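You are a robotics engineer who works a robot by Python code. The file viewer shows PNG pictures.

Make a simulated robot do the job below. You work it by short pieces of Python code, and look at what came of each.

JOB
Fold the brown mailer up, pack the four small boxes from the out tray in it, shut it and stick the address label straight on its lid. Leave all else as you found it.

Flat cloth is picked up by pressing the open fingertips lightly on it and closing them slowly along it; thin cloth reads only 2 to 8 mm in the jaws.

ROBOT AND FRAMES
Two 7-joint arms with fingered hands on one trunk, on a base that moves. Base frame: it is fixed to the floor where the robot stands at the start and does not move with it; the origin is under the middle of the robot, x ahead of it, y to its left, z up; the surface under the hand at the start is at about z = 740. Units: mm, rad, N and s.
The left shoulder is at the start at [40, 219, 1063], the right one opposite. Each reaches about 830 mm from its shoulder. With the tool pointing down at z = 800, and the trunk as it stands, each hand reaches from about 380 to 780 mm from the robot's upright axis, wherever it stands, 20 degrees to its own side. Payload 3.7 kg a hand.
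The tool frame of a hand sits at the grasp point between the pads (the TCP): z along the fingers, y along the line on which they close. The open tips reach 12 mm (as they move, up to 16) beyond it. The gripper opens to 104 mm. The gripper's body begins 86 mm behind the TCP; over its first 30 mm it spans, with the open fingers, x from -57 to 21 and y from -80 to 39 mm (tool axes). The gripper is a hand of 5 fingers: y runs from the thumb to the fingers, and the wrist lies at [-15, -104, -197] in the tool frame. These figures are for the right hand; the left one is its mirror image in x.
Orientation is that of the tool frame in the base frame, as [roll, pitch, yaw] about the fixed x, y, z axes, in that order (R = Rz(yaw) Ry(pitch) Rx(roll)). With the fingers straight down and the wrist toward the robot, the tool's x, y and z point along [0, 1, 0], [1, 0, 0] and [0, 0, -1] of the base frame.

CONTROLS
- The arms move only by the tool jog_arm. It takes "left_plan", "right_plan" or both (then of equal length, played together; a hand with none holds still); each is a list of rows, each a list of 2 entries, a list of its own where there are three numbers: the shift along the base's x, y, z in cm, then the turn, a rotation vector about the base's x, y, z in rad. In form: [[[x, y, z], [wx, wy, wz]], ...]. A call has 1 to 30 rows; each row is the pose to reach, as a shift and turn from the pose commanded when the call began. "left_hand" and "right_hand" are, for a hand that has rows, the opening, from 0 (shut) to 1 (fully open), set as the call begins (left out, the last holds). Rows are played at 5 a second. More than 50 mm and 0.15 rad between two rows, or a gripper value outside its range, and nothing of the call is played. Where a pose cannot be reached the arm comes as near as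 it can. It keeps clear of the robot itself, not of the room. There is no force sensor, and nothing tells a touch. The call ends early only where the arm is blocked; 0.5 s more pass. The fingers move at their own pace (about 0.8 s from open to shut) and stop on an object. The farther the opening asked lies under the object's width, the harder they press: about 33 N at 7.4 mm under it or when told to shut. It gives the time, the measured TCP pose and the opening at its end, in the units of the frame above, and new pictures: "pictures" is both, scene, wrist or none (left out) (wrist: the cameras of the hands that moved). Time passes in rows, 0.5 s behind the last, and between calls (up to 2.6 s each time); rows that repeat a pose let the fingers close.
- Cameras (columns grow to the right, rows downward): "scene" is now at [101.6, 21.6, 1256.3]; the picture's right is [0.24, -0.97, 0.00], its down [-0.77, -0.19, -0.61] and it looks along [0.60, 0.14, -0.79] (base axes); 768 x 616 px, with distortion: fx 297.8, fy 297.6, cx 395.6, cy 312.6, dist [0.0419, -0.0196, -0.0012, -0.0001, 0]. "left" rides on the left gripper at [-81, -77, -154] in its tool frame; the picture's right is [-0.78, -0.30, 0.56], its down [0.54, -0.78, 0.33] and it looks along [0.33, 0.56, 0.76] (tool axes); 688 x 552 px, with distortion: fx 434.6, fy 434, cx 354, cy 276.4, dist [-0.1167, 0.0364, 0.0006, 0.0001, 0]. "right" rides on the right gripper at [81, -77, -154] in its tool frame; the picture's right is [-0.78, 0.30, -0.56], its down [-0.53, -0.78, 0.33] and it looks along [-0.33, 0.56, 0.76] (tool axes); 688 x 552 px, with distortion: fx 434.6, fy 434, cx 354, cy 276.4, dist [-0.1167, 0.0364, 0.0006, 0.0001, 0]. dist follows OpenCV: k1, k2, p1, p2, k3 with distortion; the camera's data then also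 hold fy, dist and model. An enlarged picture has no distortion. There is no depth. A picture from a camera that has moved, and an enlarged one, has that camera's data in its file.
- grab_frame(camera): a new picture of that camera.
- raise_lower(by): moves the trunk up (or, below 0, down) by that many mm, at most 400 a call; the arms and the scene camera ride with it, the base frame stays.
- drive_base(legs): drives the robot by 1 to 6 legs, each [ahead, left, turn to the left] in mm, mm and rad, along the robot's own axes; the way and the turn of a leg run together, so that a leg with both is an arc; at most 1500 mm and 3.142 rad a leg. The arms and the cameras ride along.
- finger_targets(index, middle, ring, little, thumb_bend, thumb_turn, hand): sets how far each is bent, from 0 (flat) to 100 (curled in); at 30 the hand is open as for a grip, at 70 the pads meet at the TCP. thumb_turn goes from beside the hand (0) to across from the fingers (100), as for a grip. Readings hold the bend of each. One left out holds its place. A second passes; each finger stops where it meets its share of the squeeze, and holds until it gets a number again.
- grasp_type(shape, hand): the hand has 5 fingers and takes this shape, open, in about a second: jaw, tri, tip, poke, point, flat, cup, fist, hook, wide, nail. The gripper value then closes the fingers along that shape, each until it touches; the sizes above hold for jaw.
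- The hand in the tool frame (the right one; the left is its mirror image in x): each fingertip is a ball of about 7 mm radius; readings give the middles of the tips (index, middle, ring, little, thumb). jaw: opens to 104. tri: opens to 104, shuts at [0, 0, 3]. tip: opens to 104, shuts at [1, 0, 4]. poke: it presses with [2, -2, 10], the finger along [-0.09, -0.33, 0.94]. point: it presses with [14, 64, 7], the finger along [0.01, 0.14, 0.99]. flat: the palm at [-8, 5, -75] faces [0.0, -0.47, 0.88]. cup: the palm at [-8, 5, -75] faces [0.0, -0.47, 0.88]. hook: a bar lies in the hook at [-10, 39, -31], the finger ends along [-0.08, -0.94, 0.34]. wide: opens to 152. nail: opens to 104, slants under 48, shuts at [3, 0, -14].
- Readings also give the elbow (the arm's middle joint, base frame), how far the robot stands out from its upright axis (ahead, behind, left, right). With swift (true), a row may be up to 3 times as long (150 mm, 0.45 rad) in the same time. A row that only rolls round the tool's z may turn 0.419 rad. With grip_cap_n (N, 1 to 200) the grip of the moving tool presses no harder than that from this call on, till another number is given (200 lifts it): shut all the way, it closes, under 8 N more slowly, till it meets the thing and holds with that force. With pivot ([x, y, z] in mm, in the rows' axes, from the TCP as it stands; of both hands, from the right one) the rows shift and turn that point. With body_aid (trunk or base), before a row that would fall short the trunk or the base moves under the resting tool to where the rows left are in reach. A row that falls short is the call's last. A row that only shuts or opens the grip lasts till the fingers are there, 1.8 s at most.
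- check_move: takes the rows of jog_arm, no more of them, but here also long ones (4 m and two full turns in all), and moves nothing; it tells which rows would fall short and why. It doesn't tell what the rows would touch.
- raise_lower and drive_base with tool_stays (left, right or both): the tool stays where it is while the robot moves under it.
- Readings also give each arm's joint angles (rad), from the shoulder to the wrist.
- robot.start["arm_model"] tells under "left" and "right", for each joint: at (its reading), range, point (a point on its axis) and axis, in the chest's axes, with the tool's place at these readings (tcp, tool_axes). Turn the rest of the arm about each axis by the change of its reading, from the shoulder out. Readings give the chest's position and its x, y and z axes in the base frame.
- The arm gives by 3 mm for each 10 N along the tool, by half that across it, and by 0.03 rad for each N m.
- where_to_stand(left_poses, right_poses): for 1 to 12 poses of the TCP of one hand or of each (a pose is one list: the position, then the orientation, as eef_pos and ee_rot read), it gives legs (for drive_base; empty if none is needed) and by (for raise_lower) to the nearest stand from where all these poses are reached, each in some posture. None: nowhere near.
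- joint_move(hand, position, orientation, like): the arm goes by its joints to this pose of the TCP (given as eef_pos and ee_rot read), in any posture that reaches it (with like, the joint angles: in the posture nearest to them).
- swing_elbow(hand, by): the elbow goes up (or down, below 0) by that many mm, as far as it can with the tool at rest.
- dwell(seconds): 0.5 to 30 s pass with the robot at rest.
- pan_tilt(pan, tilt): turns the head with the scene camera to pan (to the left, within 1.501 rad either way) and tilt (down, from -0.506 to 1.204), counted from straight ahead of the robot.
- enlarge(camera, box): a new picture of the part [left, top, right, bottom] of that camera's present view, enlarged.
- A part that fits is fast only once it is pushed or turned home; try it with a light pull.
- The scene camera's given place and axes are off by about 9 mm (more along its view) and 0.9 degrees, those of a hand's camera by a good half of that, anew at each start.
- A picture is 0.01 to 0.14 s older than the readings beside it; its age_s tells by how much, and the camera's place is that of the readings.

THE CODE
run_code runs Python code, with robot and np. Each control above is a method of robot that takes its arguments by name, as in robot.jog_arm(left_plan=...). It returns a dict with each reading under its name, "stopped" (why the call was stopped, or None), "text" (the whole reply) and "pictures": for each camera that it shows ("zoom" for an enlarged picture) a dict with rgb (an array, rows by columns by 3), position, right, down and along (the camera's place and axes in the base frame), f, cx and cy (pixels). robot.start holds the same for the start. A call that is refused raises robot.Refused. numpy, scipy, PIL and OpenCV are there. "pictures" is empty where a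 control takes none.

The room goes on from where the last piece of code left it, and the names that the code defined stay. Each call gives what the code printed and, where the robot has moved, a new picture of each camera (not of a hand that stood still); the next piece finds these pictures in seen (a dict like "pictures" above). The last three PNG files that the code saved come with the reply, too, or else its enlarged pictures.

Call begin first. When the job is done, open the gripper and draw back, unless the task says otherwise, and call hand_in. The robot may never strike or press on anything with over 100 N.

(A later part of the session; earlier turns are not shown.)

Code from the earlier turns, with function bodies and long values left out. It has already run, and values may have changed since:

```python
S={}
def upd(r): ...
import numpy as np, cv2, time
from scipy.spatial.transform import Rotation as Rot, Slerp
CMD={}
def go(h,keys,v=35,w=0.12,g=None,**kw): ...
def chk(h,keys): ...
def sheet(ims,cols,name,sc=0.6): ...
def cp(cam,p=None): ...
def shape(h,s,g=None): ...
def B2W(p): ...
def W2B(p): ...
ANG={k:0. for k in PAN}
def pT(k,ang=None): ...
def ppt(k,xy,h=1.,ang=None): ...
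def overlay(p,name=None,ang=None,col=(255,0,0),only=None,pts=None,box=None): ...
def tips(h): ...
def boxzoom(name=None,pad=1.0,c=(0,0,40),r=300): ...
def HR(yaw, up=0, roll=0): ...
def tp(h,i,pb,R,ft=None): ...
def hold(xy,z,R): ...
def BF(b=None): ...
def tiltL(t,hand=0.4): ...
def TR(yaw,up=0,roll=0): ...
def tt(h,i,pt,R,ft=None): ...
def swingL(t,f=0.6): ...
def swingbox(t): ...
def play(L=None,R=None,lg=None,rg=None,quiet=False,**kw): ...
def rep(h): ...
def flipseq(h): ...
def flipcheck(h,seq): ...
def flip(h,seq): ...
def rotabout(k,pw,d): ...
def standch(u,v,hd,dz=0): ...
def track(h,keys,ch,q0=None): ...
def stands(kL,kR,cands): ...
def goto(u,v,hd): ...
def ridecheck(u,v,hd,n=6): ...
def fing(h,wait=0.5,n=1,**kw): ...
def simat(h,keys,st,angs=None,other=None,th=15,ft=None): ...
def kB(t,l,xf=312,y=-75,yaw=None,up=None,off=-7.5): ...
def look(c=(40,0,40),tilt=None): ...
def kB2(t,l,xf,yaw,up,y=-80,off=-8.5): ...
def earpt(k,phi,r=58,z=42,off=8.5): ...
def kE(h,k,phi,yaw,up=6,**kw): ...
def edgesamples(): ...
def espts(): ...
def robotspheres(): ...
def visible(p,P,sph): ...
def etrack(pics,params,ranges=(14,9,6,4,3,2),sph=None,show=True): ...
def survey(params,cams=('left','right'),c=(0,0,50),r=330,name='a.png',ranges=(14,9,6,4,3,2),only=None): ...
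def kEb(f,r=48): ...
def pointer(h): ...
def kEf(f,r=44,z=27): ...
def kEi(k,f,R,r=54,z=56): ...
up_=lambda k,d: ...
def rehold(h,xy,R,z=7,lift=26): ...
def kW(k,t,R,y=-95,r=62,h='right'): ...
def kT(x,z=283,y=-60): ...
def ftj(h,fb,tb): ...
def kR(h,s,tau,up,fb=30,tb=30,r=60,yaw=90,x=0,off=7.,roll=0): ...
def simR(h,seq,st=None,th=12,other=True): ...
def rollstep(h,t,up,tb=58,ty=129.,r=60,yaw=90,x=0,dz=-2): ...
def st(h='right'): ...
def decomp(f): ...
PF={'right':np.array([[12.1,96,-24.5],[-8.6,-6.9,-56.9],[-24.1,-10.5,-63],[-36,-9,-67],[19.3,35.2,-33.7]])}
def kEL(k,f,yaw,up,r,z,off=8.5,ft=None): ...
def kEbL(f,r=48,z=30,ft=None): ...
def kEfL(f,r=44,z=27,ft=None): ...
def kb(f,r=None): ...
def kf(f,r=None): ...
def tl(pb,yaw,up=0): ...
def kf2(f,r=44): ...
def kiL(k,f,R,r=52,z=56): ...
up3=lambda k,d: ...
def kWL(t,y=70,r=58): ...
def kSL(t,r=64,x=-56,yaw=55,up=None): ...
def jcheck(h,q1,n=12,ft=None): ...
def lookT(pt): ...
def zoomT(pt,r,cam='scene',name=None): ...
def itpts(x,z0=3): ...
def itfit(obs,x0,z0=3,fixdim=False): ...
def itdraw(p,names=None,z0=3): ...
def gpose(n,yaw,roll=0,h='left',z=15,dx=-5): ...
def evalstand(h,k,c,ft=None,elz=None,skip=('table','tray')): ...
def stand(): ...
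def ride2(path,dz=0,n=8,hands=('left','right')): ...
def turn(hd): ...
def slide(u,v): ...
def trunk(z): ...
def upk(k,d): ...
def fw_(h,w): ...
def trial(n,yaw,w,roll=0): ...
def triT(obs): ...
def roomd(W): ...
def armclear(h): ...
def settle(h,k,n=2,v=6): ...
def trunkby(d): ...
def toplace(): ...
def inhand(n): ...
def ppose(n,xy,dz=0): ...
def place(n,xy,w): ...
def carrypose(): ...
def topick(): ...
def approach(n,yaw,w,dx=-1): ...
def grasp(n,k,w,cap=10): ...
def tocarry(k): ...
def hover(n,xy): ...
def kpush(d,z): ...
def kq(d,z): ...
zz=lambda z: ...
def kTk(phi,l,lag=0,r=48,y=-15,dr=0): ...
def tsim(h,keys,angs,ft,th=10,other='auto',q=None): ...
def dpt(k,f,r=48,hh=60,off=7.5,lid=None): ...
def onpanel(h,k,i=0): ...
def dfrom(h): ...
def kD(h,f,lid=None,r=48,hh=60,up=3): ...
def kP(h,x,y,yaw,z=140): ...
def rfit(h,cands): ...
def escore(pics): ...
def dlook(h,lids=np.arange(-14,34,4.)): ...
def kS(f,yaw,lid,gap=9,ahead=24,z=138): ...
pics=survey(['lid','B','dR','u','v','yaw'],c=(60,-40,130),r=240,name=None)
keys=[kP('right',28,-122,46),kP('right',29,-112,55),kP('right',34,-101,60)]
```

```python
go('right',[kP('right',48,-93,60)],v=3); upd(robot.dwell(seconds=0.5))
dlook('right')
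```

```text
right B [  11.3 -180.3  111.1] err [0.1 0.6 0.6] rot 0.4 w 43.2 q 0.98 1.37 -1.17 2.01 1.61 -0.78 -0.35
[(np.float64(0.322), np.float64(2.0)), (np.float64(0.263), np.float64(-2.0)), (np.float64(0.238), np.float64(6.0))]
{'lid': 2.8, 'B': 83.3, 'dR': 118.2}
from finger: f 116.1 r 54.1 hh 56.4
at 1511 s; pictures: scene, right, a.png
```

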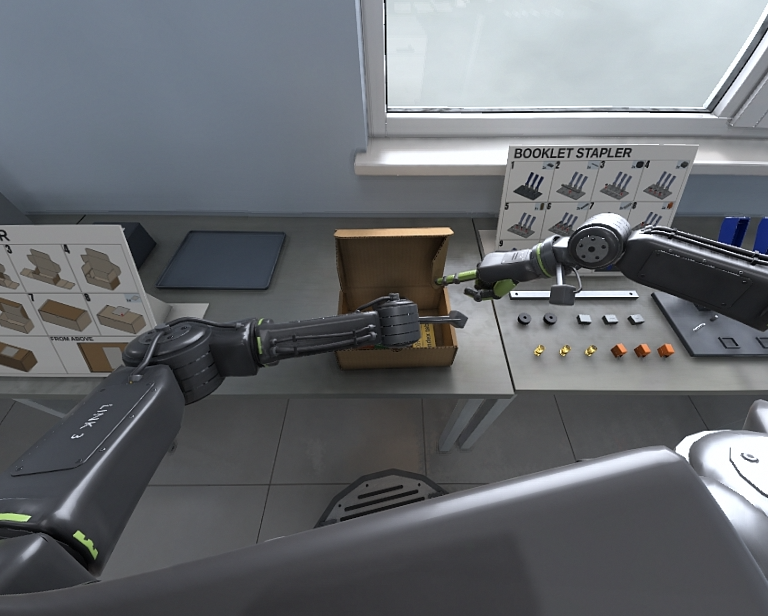

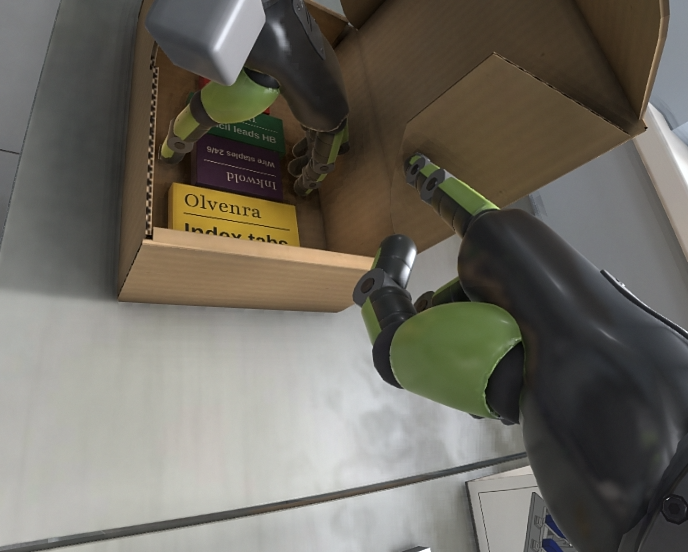

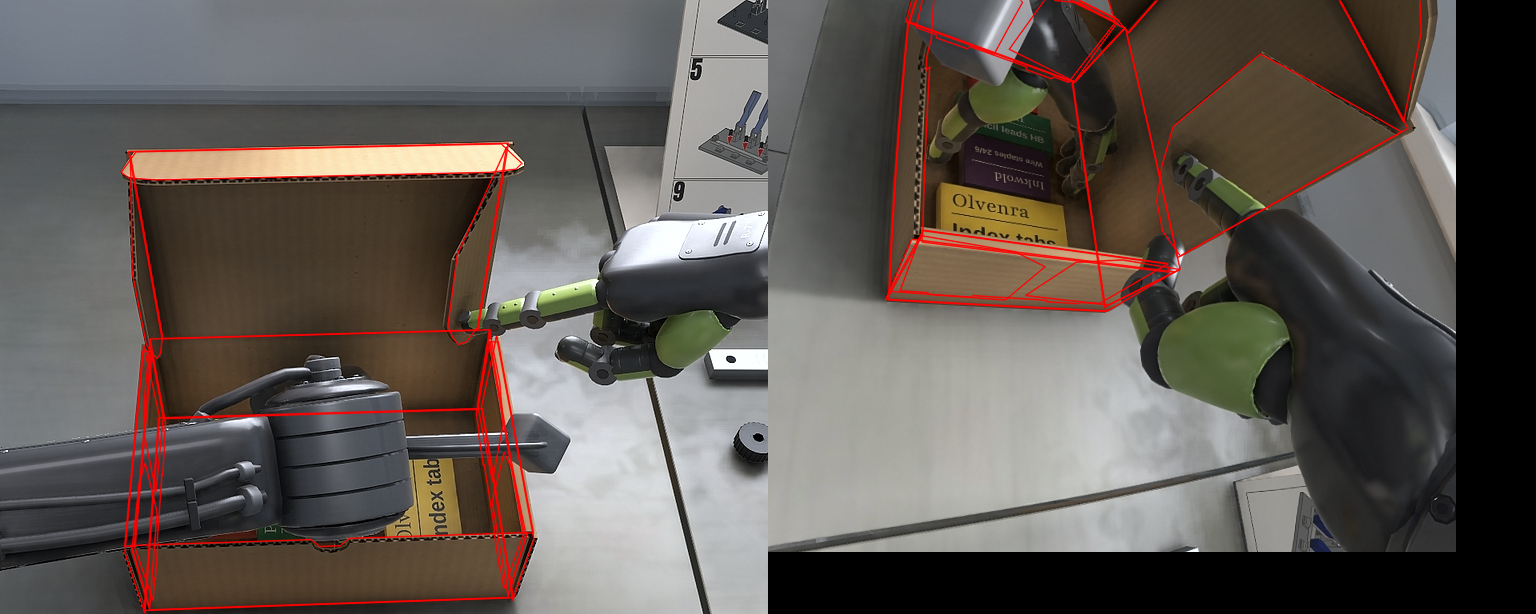

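```python
go('right',[kP('right',51,-88,60,z=143)],v=3); upd(robot.dwell(seconds=0.5))
ANG['dR']=124; pics=survey(['lid','B','dR'],c=(60,-40,130),r=240,name=None); im1=overlay(pics[2])
go('right',[kP('right',42,-105,60,z=143),kP('right',38,-122,60,z=143),kP('right',36,-150,60,z=143)],v=7); upd(robot.dwell(seconds=1))
ANG['dR']=88; pics=survey(['lid','B','dR','dL'],c=(60,-40,130),r=240,name=None)
sheet([im1,overlay(pics[0]),overlay(pics[2])],3,'a.png',sc=0.8)
```

```text
right B [  13.4 -175.4  113.2] err [-0.8  0.6 -0.3] rot 0.1 w 46.1 q 0.99 1.35 -1.17 2.01 1.60 -0.80 -0.33
{'lid': -4.3, 'B': 84.7, 'dR': 125.3}
right B [  -0.5 -237.1  113.2] err [ 0.3  0.8 -0.3] rot 0.1 w 45.8 q 0.93 1.52 -1.16 1.98 1.83 -0.75 -0.61
{'lid': -17.2, 'B': 94.2, 'dR': 89.5, 'dL': 92.5}
at 1517 s; pictures: scene, right, a.png
```

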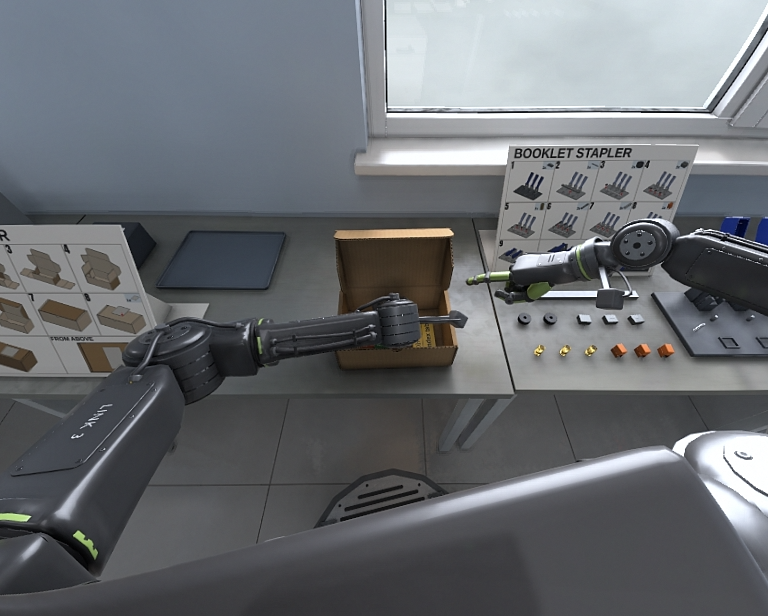

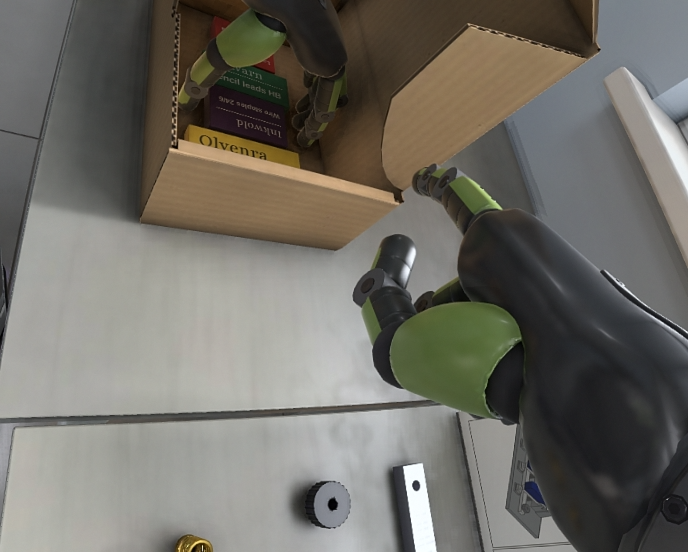

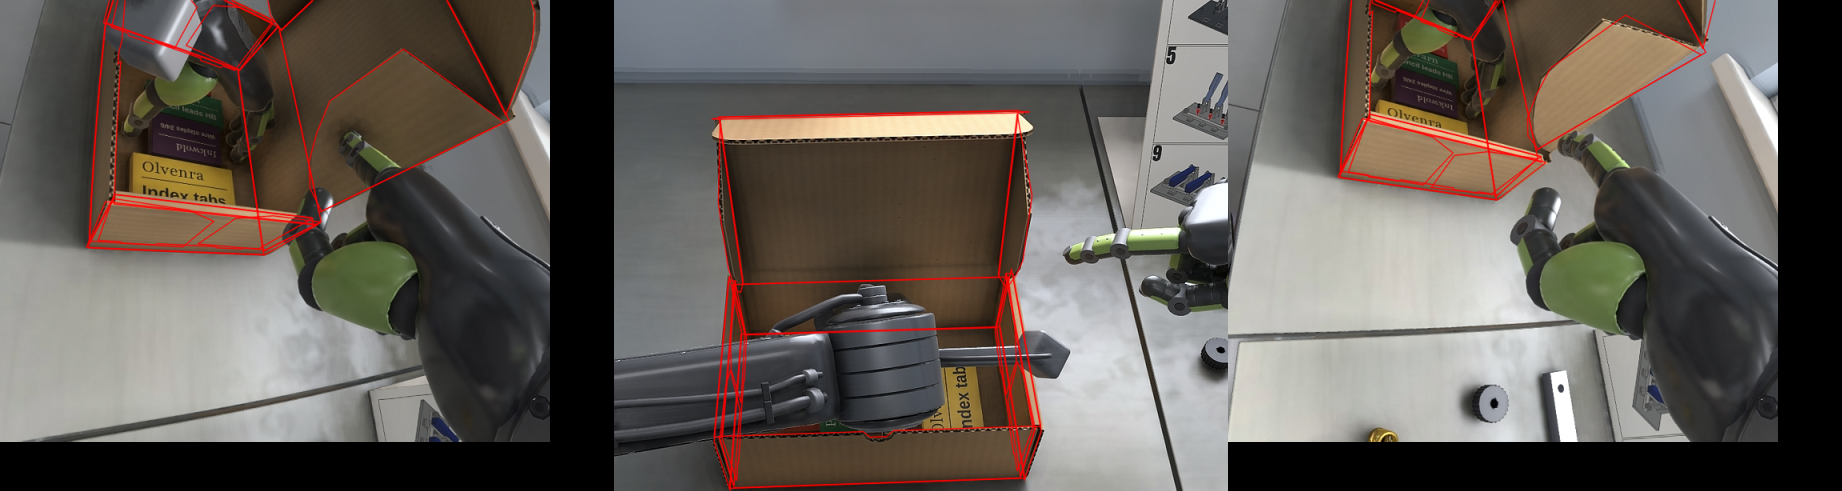

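```python
ANG.update(B=84,lid=1,dR=89,dL=92)
pL=W2B(CMD['left'][0]); RL=CMD['left'][1]
keys=[(B2W([pL[0],pL[1],60]),RL),(B2W([pL[0]-3,pL[1],106]),RL),hold((-50,0),122,HR(0,0)),hold((-70,110),150,HR(-15,0)),hold((-45,230),160,HR(-40,0))]
tsim('left',keys,None,None,th=20)
go('left',keys[:2],v=12); go('left',keys[2:],v=28)
go('right',[(B2W([-30,-260,130]),HR(55,3))],v=25)
pics=survey(['u','v','yaw','lid','B','dR','dL','F','tuck'],c=(40,0,100),r=280)
```

```text
0 e0 m0.47 1.2 0.1 -1.5 1.7 0.5 -1.5 1.5 | F:12(thumb) B:12(middle) lid:12(middle)
1 e0 m0.38 1.2 0.1 -1.5 1.7 0.6 -1.6 1.4 | lid:19(middle)
2 e0 m0.26 1.2 0.1 -1.5 2.0 0.6 -1.7 1.5 | 
3 e0 m0.25 1.3 0.6 -1.4 2.3 0.8 -1.5 1.2 | 
4 e0 m0.42 1.3 1.0 -1.3 2.1 1.3 -1.0 0.2 | 
left B [  0.8 -10.2 105.1] err [-0.2 -1.5 -0.9] rot 0.2 w 89.9 q 1.23 0.06 -1.48 1.74 0.59 -1.63 1.45
left B [-45.  230.1 160.3] err [0.  0.1 0.3] rot 0.2 w 89.9 q 1.30 1.00 -1.32 2.10 1.31 -1.03 0.23
right B [ -30.5 -258.5  129.3] err [-0.5  1.5 -0.7] rot 0.2 w 45.8 q 0.91 1.69 -1.16 2.09 1.87 -0.68 -0.57
{'u': 132.0, 'v': 240.5, 'yaw': 2.3, 'lid': 1.0, 'B': 83.6, 'dR': 88.8, 'dL': 92.8, 'F': 92.2, 'tuck': 66.9}
at 1523 s; pictures: scene, right, left, a.png
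```

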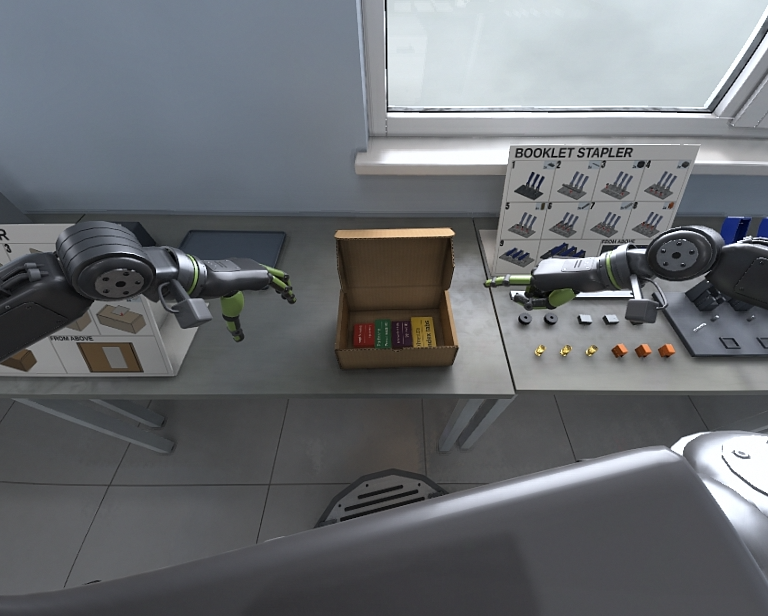

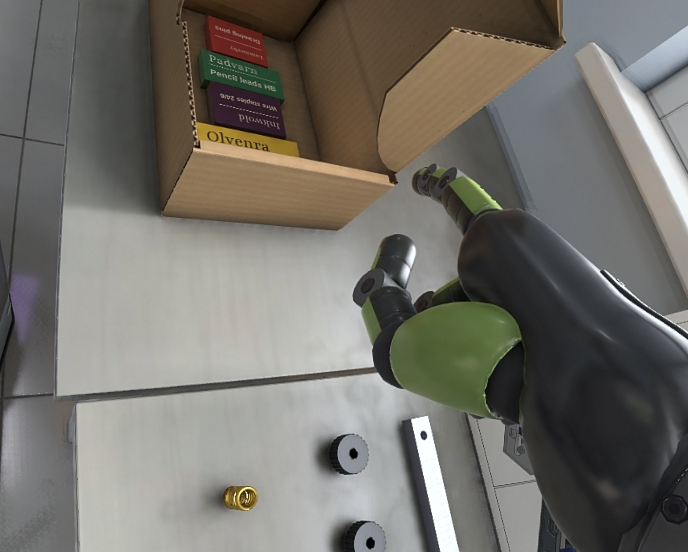

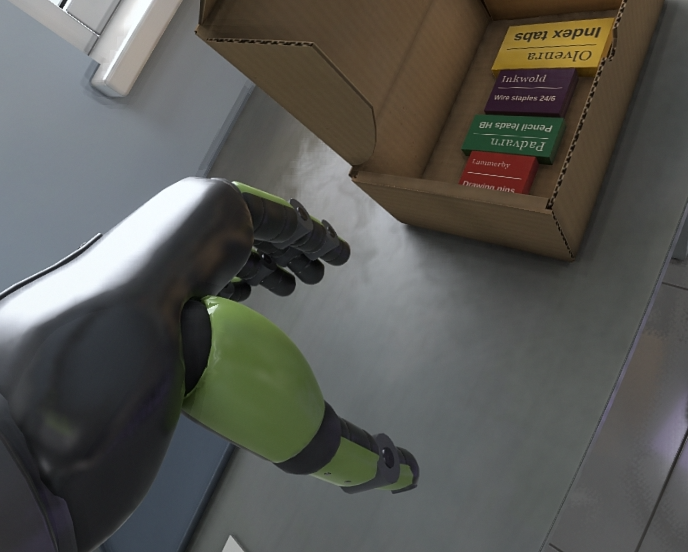

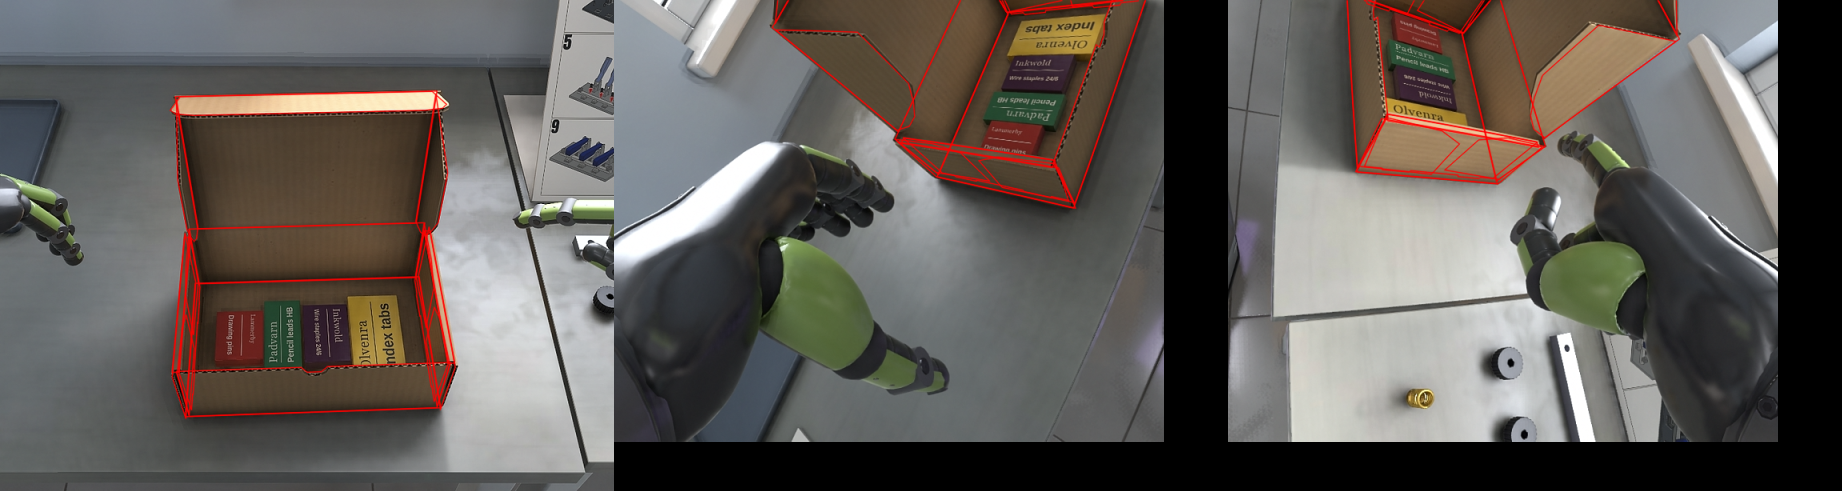

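```python
shape('left','jaw',52/104); FA=np.array(S['left_fingertips'],float); print(FA,S['left_grip_width'],S['left_bend'])
def kC(lam,th,B=85,r=50,y=-20,upmin=-15,ft=None,off=8.5,up=None):
    ft=FA if ft is None else ft
    a=dict(ANG,B=B,lid=lam+90-B,tuck=th); Pt=ppt('tuck',(301+r,y),1-off,a)[0]; Rl,tl=pT('lid',a)
    def gapf(u):
        R=HR(0,u); k=tp('left',4,Pt,R,ft); F=W2B(ft[:3]@R.T+k[0]); return (1-((F-tl)@Rl)[:,2]).min()-off
    if up is None:
        us=np.arange(lam-60,lam+10,0.25); g=np.array([gapf(u) for u in us]); up=max(us[np.argmax(g>0)],upmin)
    return tp('left',4,Pt,HR(0,up),ft),{k:a[k] for k in ('B','lid','tuck')},up
seq=[(-5,67),(5,77),(16,88),(22,98),(28,104),(40,105),(52,105),(60,105),(65,105)]
KC=[kC(*s) for s in seq]; print([round(k[2]) for k in KC])
kB=tp('right',0,[92,-85,55],HR(88,3),PF['right'])
k0=upk(KC[0][0],25)
o=stands([k0]+[k[0] for k in KC],[kB],[(u,v,hd,dz) for u in (-360,-321,-290) for v in (242,) for hd in (0,12,24) for dz in (-60,0,60,120)])
print(track('left',[k0]+[k[0] for k in KC],standch(*stand()))[0],track('right',[kB],standch(*stand()))[0])
```

```text
[[ -6.2  33.2   3.9]
 [ 11.1  33.1   3.9]
 [ 26.7  34.   -0.7]
 [ 42.8  35.8 -12.3]
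 [  0.6 -34.1   2.7]] 51.1 [50.0, 50.0, 50.0, 50.0, 51.0, 100.0]
[-15, -15, -13, -5, 1, 12, 24, 32, 38]
0.32 0.32 0.76 (-290, 242, 12, 120)
0.27 0.27 0.54 (-321, 242, 12, 120)
0.26 0.26 0.76 (-321, 242, 12, 60)
0.19 0.19 0.83 (-290, 242, 12, 60)
0.17 0.17 0.43 (-290, 242, 0, 120)
0.15632144523193503 0.7310510842544888
at 1528 s; pictures: scene, left
```

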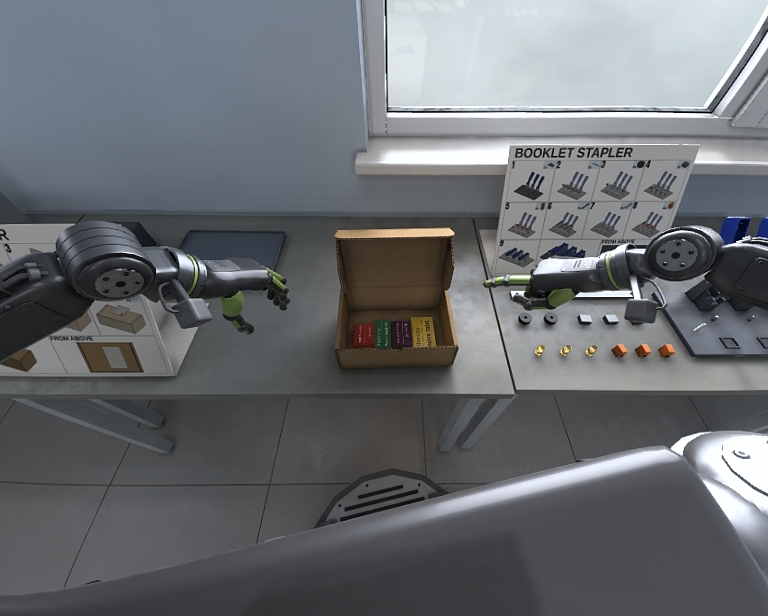

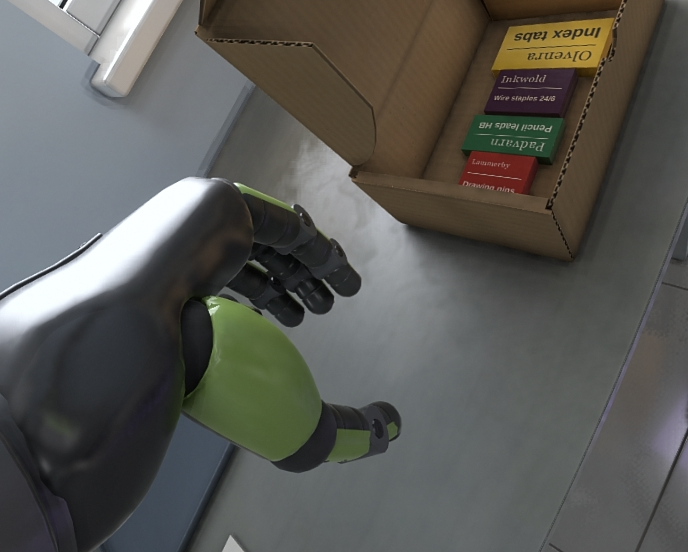

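```python
shape('left','jaw',62/104); FA=np.array(S['left_fingertips'],float); print(FA[[0,1,4]])
trunkby(70)
KC=[kC(*s) for s in seq]; print([round(k[2]) for k in KC]); k0=upk(KC[0][0],22)
appr=[(B2W([-30,200,290]),HR(-30,0)),(B2W([30,60,310]),HR(-8,-10)),k0]
keys=appr+[k[0] for k in KC]
tsim('left',keys,[{}]*3+[k[1] for k in KC],FA,th=9,other=(kB[0],kB[1],PF['right']))
print(chk('left',keys)[:300])
kBs=[tp('right',0,[60,-190,110],HR(75,3),PF['right']),tp('right',0,[102,-150,70],HR(88,3),PF['right']),tp('right',0,[100,-85,55],HR(88,3),PF['right']),kB]
tsim('right',kBs,None,PF['right'],th=15); print(chk('right',kBs)[:100])
```

```text
[[ -6.4  38.1   4.1]
 [ 10.8  37.8   4.3]
 [ -0.3 -38.    2.5]]
trunk 1190.7 None R tcp [113.3 -18.3 198.2]
[-15, -15, -15, -15, -9, 2, 14, 22, 28]
0 e0 m0.40 1.4 0.9 -1.3 2.1 1.3 -1.2 0.6 | 
1 e0 m0.45 1.6 0.2 -1.4 1.6 1.2 -1.6 1.1 | 
2 e0 m0.26 1.6 -0.1 -1.4 1.0 1.2 -1.5 1.0 | 
3 e0 m0.27 1.5 -0.1 -1.4 1.1 1.1 -1.5 1.0 | tuck:-1(thumb)
4 e0 m0.33 1.5 -0.1 -1.5 1.3 1.1 -1.5 1.1 | tuck:-1(thumb)
5 e0 m0.38 1.4 -0.0 -1.5 1.4 1.1 -1.5 1.3 | tuck:-1(thumb) lid:5(middle)
6 e0 m0.39 1.4 -0.0 -1.5 1.5 1.0 -1.5 1.3 | tuck:-1(thumb) lid:-1(middle)
7 e0 m0.42 1.4 0.0 -1.6 1.6 0.9 -1.5 1.4 | tuck:-1(thumb) lid:-1(middle)
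8 e0 m0.44 1.4 0.0 -1.7 1.8 0.7 -1.5 1.6 | tuck:-1(thumb) lid:-1(middle)
9 e0 m0.42 1.3 0.0 -1.9 1.9 0.4 -1.6 1.8 | tuck:-1(thumb) lid:-1(middle)
10 e0 m0.35 1.3 -0.0 -2.0 1.9 0.2 -1.7 1.9 | tuck:-1(thumb) lid:-1(middle)
11 e0 m0.30 1.2 -0.0 -2.0 1.9 0.0 -1.7 2.0 | tuck:-1(thumb) lid:-1(middle) F:5(thumb)
every row is in reach
left fingertips at the last pose, as now bent (base frame): [[474.0, -164.0, 868.0], [471.0, -148.0, 868.0], [466.0, -132.0, 872.0], [459.0, -118.0, 885.0], [406.0, -173.0, 833.0]]
0 e0 m0.69 0.9 1.3 -1.3 1.4 2.2 -0.9 -1.4 | 
1 e0 m0.72 1.0 0.9 -1.3 0.9 2.1 -1.2 -1.6 | 
2 e0 m0.77 1.0 0.8 -1.3 1.0 2.1 -1.0 -1.5 | B:7(index) eBR:7(index) lid:8(index) dR:8(index) SR:15(index)
3 e0 m0.77 1.0 0.8 -1.3 1.1 2.1 -1.0 -1.5 | B:-1(index) eBR:-1(index) lid:0(index) dR:1(index) SR:7(index) IR:11(index) TR:11(index)
every row is in reach
right fingertips at the last pose, as now bent (base frame): [[576.0, -203.0,
at 1533 s; pictures: scene, right, left
```

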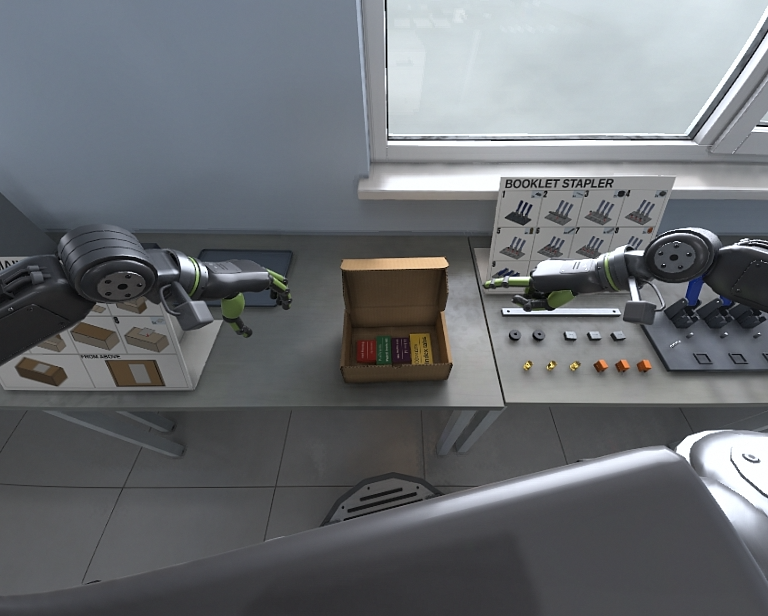

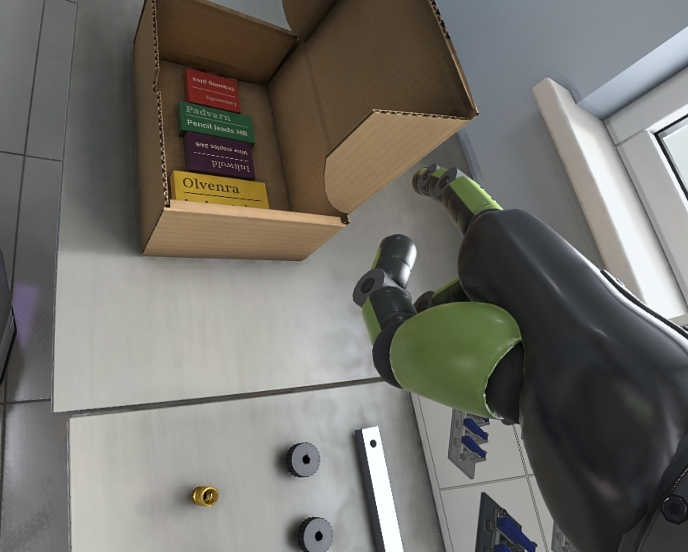

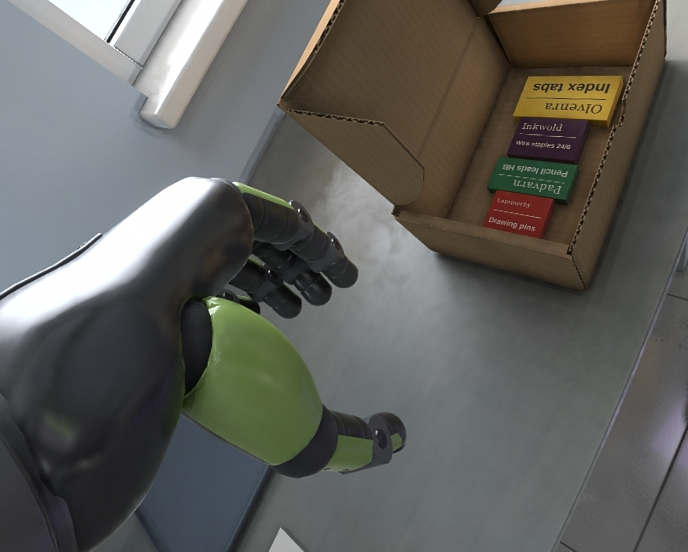

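```python
RB=HR(95,3)
kBs=[tp('right',0,[60,-190,120],HR(75,3),PF['right']),tp('right',0,[106,-150,70],RB,PF['right']),tp('right',0,[103,-78,50],RB,PF['right']),tp('right',0,[92.5,-78,50],RB,PF['right'])]
tsim('right',kBs,None,PF['right'],th=12)
go('right',kBs[:3],v=22); go('right',kBs[3:],v=5)
go('left',appr,v=30)
pics=survey(['u','v','yaw','lid','B','tuck'],c=(20,0,130),r=300)
```

```text
0 e0 m0.70 0.9 1.3 -1.3 1.4 2.2 -0.9 -1.3 | 
1 e0 m0.62 1.1 0.7 -1.3 0.7 2.1 -1.3 -1.8 | 
2 e0 m0.74 1.0 0.7 -1.3 0.8 2.1 -1.2 -1.7 | 
3 e0 m0.77 1.0 0.7 -1.3 0.9 2.1 -1.2 -1.7 | B:2(index) lid:4(index) eBR:5(index) dR:5(index) SR:12(index)
right B [ 122.6 -172.7   22.9] err [-0.7 -1.5  2.4] rot 0.2 w 45.8 q 0.99 0.68 -1.23 0.79 2.03 -1.21 -1.67
right B [ 112.5 -172.1   22.9] err [-0.3 -0.9  2.4] rot 0.2 w 46.3 q 1.00 0.74 -1.29 0.90 2.06 -1.17 -1.63
left B [ 93.5 -19.6 271.5] err [0.7 0.1 0.8] rot 0.1 w 61.2 q 1.63 -0.13 -1.51 1.05 1.27 -1.44 1.02
{'u': 132.3, 'v': 240.2, 'yaw': 2.2, 'lid': 3.5, 'B': 83.0, 'tuck': 64.0}
at 1542 s; pictures: scene, right, left, a.png
```

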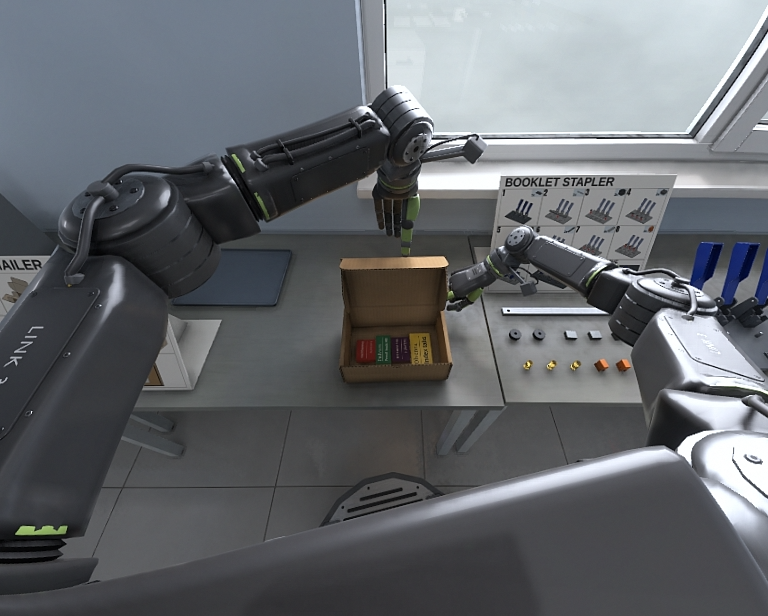

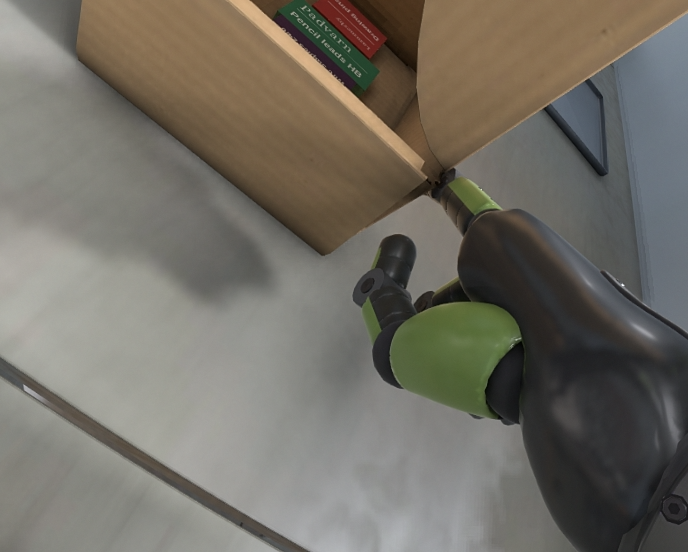

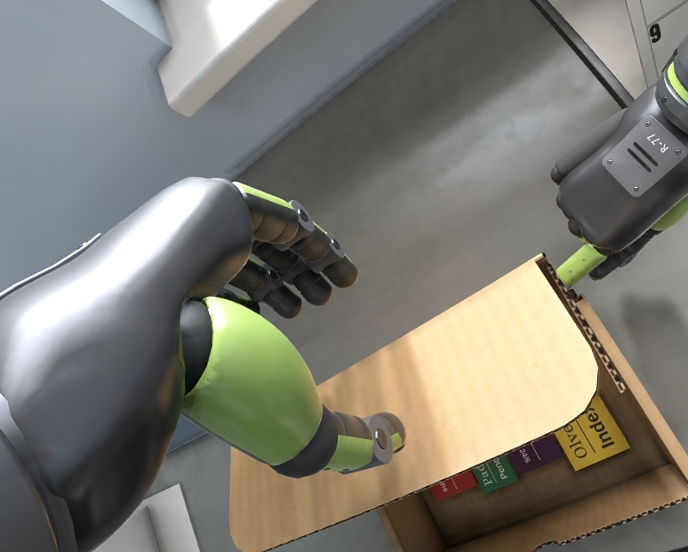

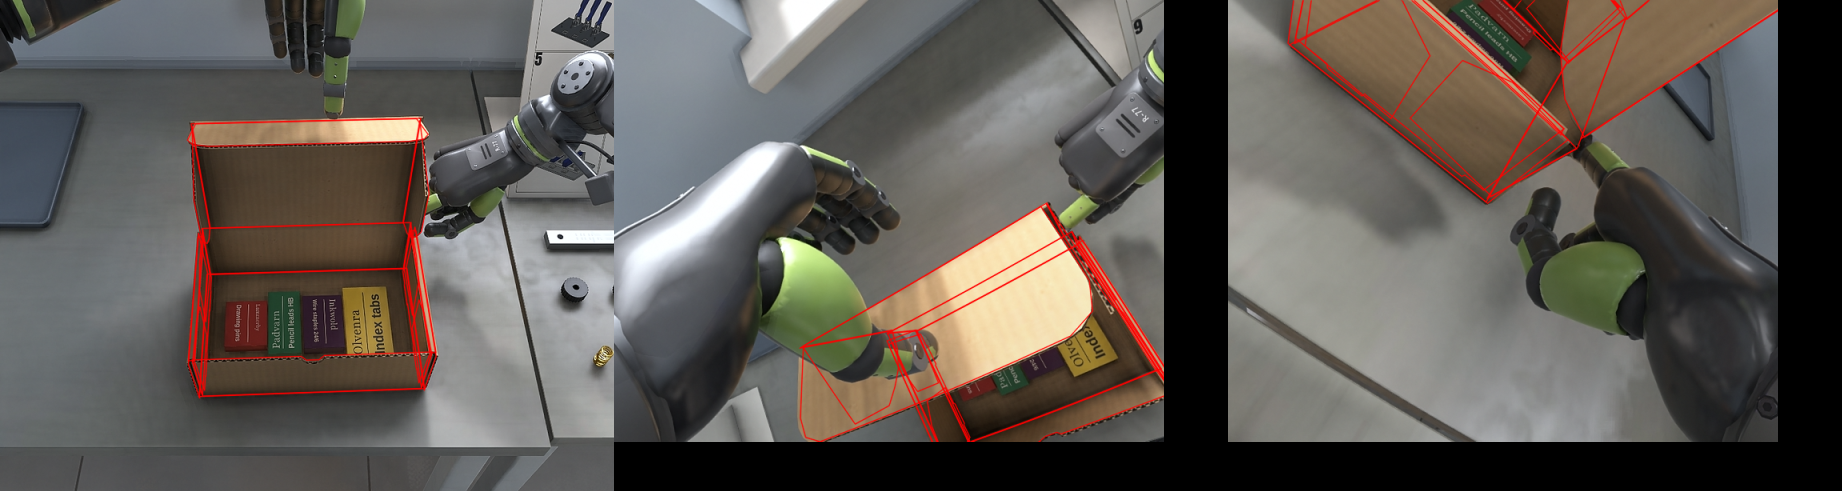

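```python
seq1=[(-3.5,64),(1,70),(6,77),(16,88),(22,98)]
KC=[kC(*s,B=83.5) for s in seq1]
go('left',[KC[0][0]],v=8,quiet=True)
go('left',[k[0] for k in KC[1:]],v=6,w=0.05); upd(robot.dwell(seconds=0.5))
def clook(an,params=('lid','B','tuck','u','yaw')):
    ANG.update(an)
    pics=[boxzoom(c=(0,0,110),r=260),cp('left'),cp('right')]
    best=[]
    for dl in (-8,-4,0,4,8):
        ANG['lid']=an['lid']+dl; R,t=pT('lid'); q=(W2B(tips('left'))[4]-t)@R; dx=q[0]-301; dz=q[2]-1; r=np.hypot(dx,dz)
        ANG['tuck']=np.degrees(np.arctan2(dz,dx)+np.arcsin(8.5/r))%360; best.append((escore(pics),dl,dict(ANG)))
    best.sort(key=lambda b:-b[0]); ANG.update(best[0][2]); print([(round(float(b[0]),2),b[1]) for b in best[:3]])
    etrack(pics,list(params),ranges=(9,6,4,3,2))
    print('thumb on tuck',onpanel('left','tuck',4),'fingers on lid',onpanel('left','lid',1),'tuck tip',ppt('tuck',(376,0),1)[0].round(1),'stop',W2B(tips('right'))[0].round(1))
    sheet([overlay(p,only=['lid','tuck','F','B','dL','dR']) for p in pics],3,'a.png',sc=0.85); return pics
pics=clook(KC[-1][1])
```

```text
left B [ 18.7 -21.  192.4] err [-0.8 -1.3  2.7] rot 0.3 w 61.2 q 1.49 -0.01 -1.59 1.44 1.12 -1.44 1.32
[(0.32, 8), (0.32, 4), (0.24, 0)]
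{'lid': 29.5, 'B': 86.5, 'tuck': 86.2, 'u': 131.7, 'yaw': 2.1}
thumb on tuck [338.3 -20.2  -1.7] fingers on lid [255.  -10.1 -19. ] tuck tip [-52.9   0.  182.8] stop [ 92.9 -77.5  52.7]
at 1547 s; pictures: scene, left, a.png
```

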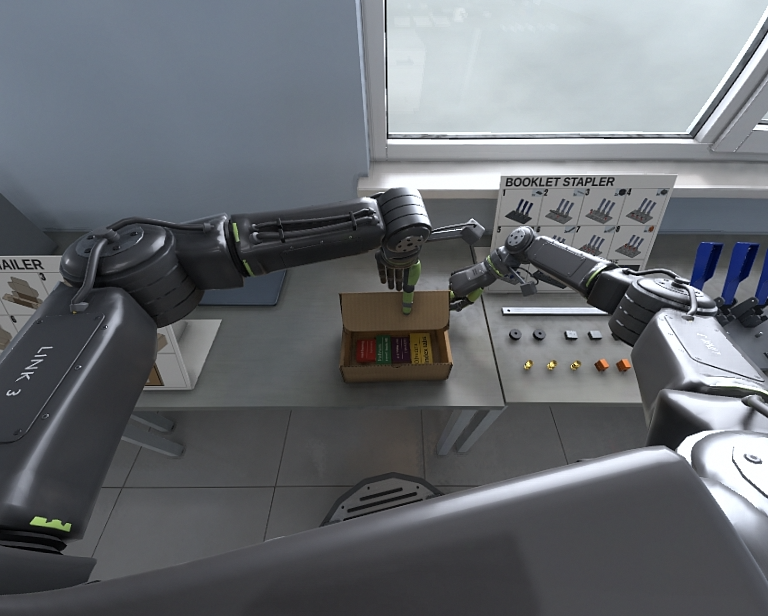

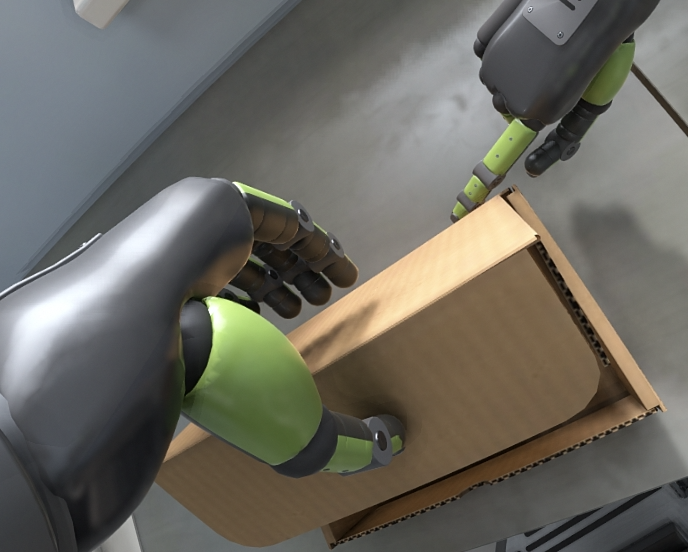

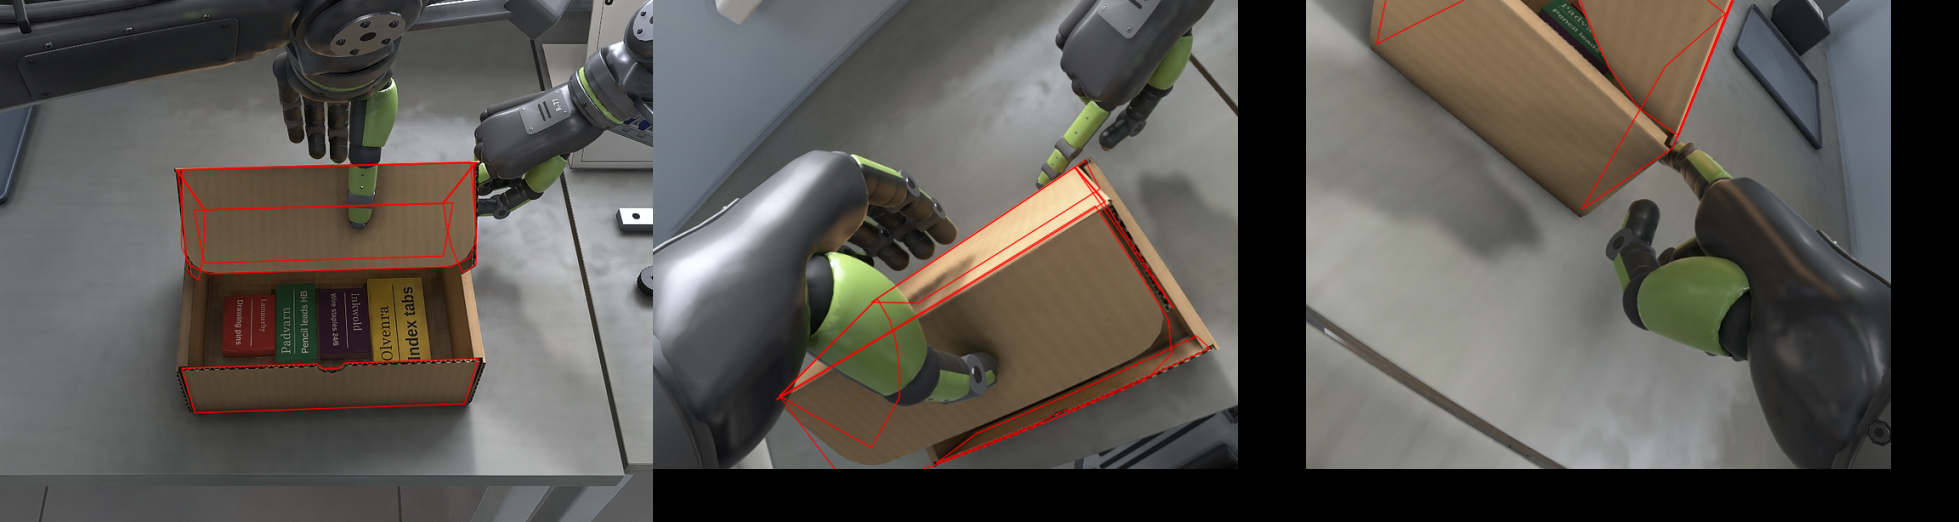

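```python
ANG['tuck']=94
KC=[kC(*s,B=86.5,r=46) for s in [(29,103),(35,105),(42,105)]]
go('left',[k[0] for k in KC],v=6,w=0.05); upd(robot.dwell(seconds=0.5))
pics=clook(KC[-1][1])
```

```text
left B [-12.2 -19.9 158.8] err [-0.4 -0.2  2. ] rot 0.3 w 62.2 q 1.43 0.04 -1.74 1.76 0.74 -1.46 1.66
[(0.33, 0), (0.32, 8), (0.31, 4)]
{'lid': 47.5, 'B': 87.6, 'tuck': 100.2, 'u': 137.3, 'yaw': 3.0}
thumb on tuck [340.9 -20.3 -10.8] fingers on lid [249.2  -9.8 -10.4] tuck tip [-67.6   0.  121. ] stop [ 86.6 -78.6  52.7]
at 1550 s; pictures: scene, left, a.png
```

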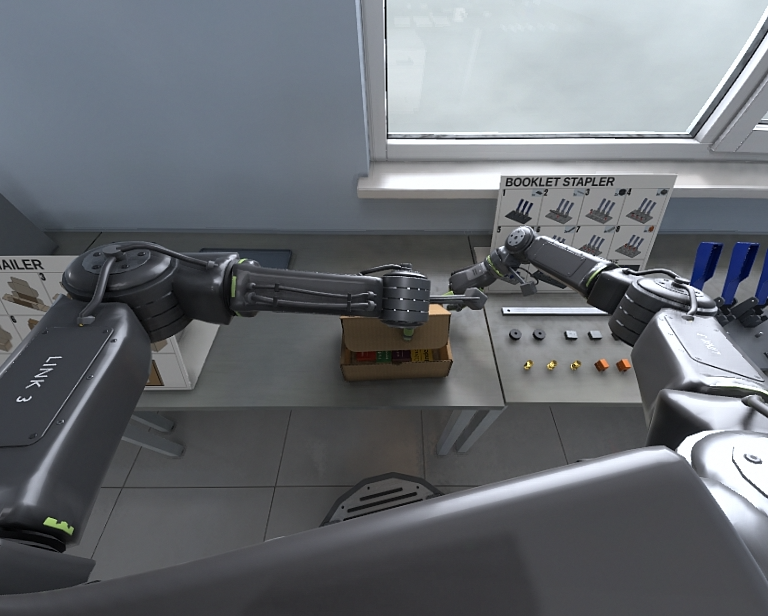

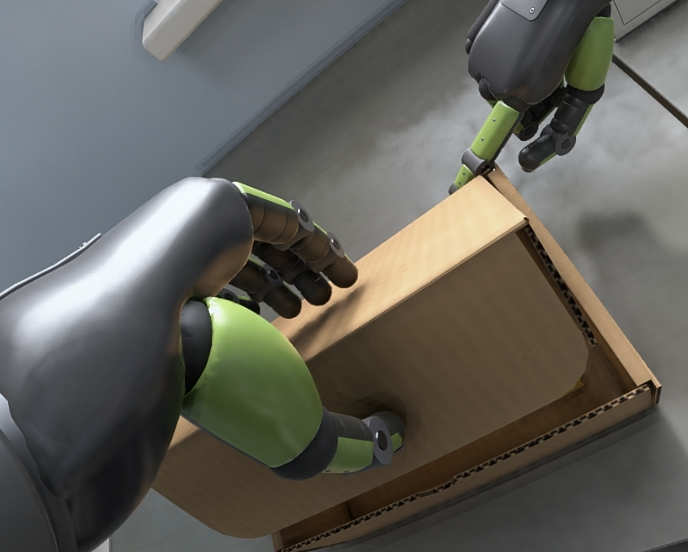

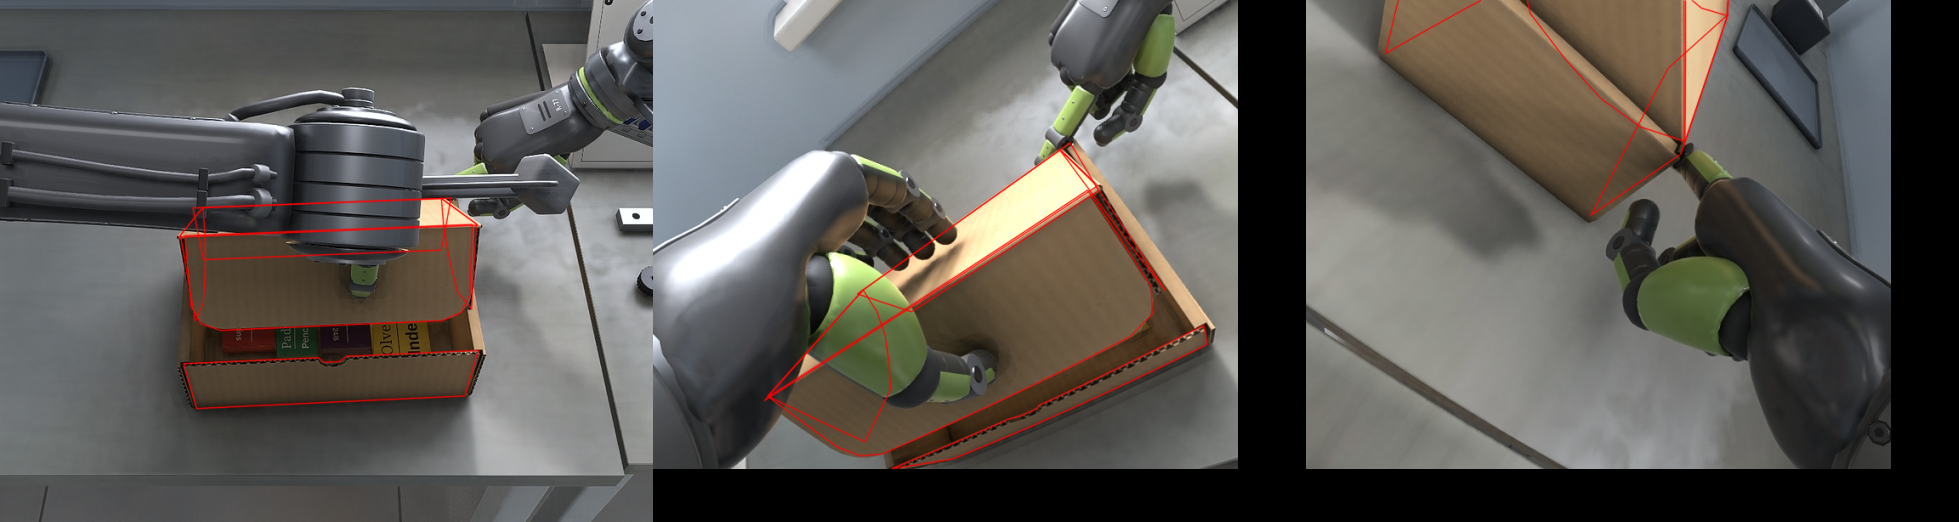

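```python
def cstep(lams,ths,r=42,v=4):
    lam0=ANG['B']+ANG['lid']-90; th0=ANG['tuck']; B=ANG['B']
    k0,_,u0=kC(lam0,th0,B=B,r=r); p,R=CMD['left']; tc=p+R@FA[4]; off=tc-(k0[0]+k0[1]@FA[4]); upc=np.degrees(np.arcsin((BF()[1].T@R)[0,2]))
    keys=[]
    for l,t in zip(lams,ths):
        k,an,u=kC(l,t,B=B,r=r); Rn=Rot.from_rotvec(BF()[1][:,1]*-np.radians(u-u0)).as_matrix()@R
        keys.append((k[0]+k[1]@FA[4]+off-Rn@FA[4],Rn))
    print('off',(off@BF()[1]).round(1),'up',round(upc,1),'->',round(upc+u-u0,1))
    go('left',keys,v=v,w=0.04); upd(robot.dwell(seconds=0.5)); return an
an=cstep([50,55],[104,107])
pics=clook(an)
```

```text
off [0.2 1.  1.2] up 0.2 -> 10.1
left B [-23.8 -19.2 138.3] err [1.2 0.  2.1] rot 0.1 w 62.5 q 1.39 0.01 -1.87 1.84 0.50 -1.52 1.84
[(0.35, 0), (0.3, -8), (0.29, -4)]
{'lid': 57.1, 'B': 88.4, 'tuck': 105.5, 'u': 140.8, 'yaw': 2.4}
thumb on tuck [340.  -18.9  -8.7] fingers on lid [244.5  -8.4 -11.7] tuck tip [-67.4   0.   91.4] stop [ 83.6 -75.8  55.6]
at 1552 s; pictures: scene, right, left, a.png
```

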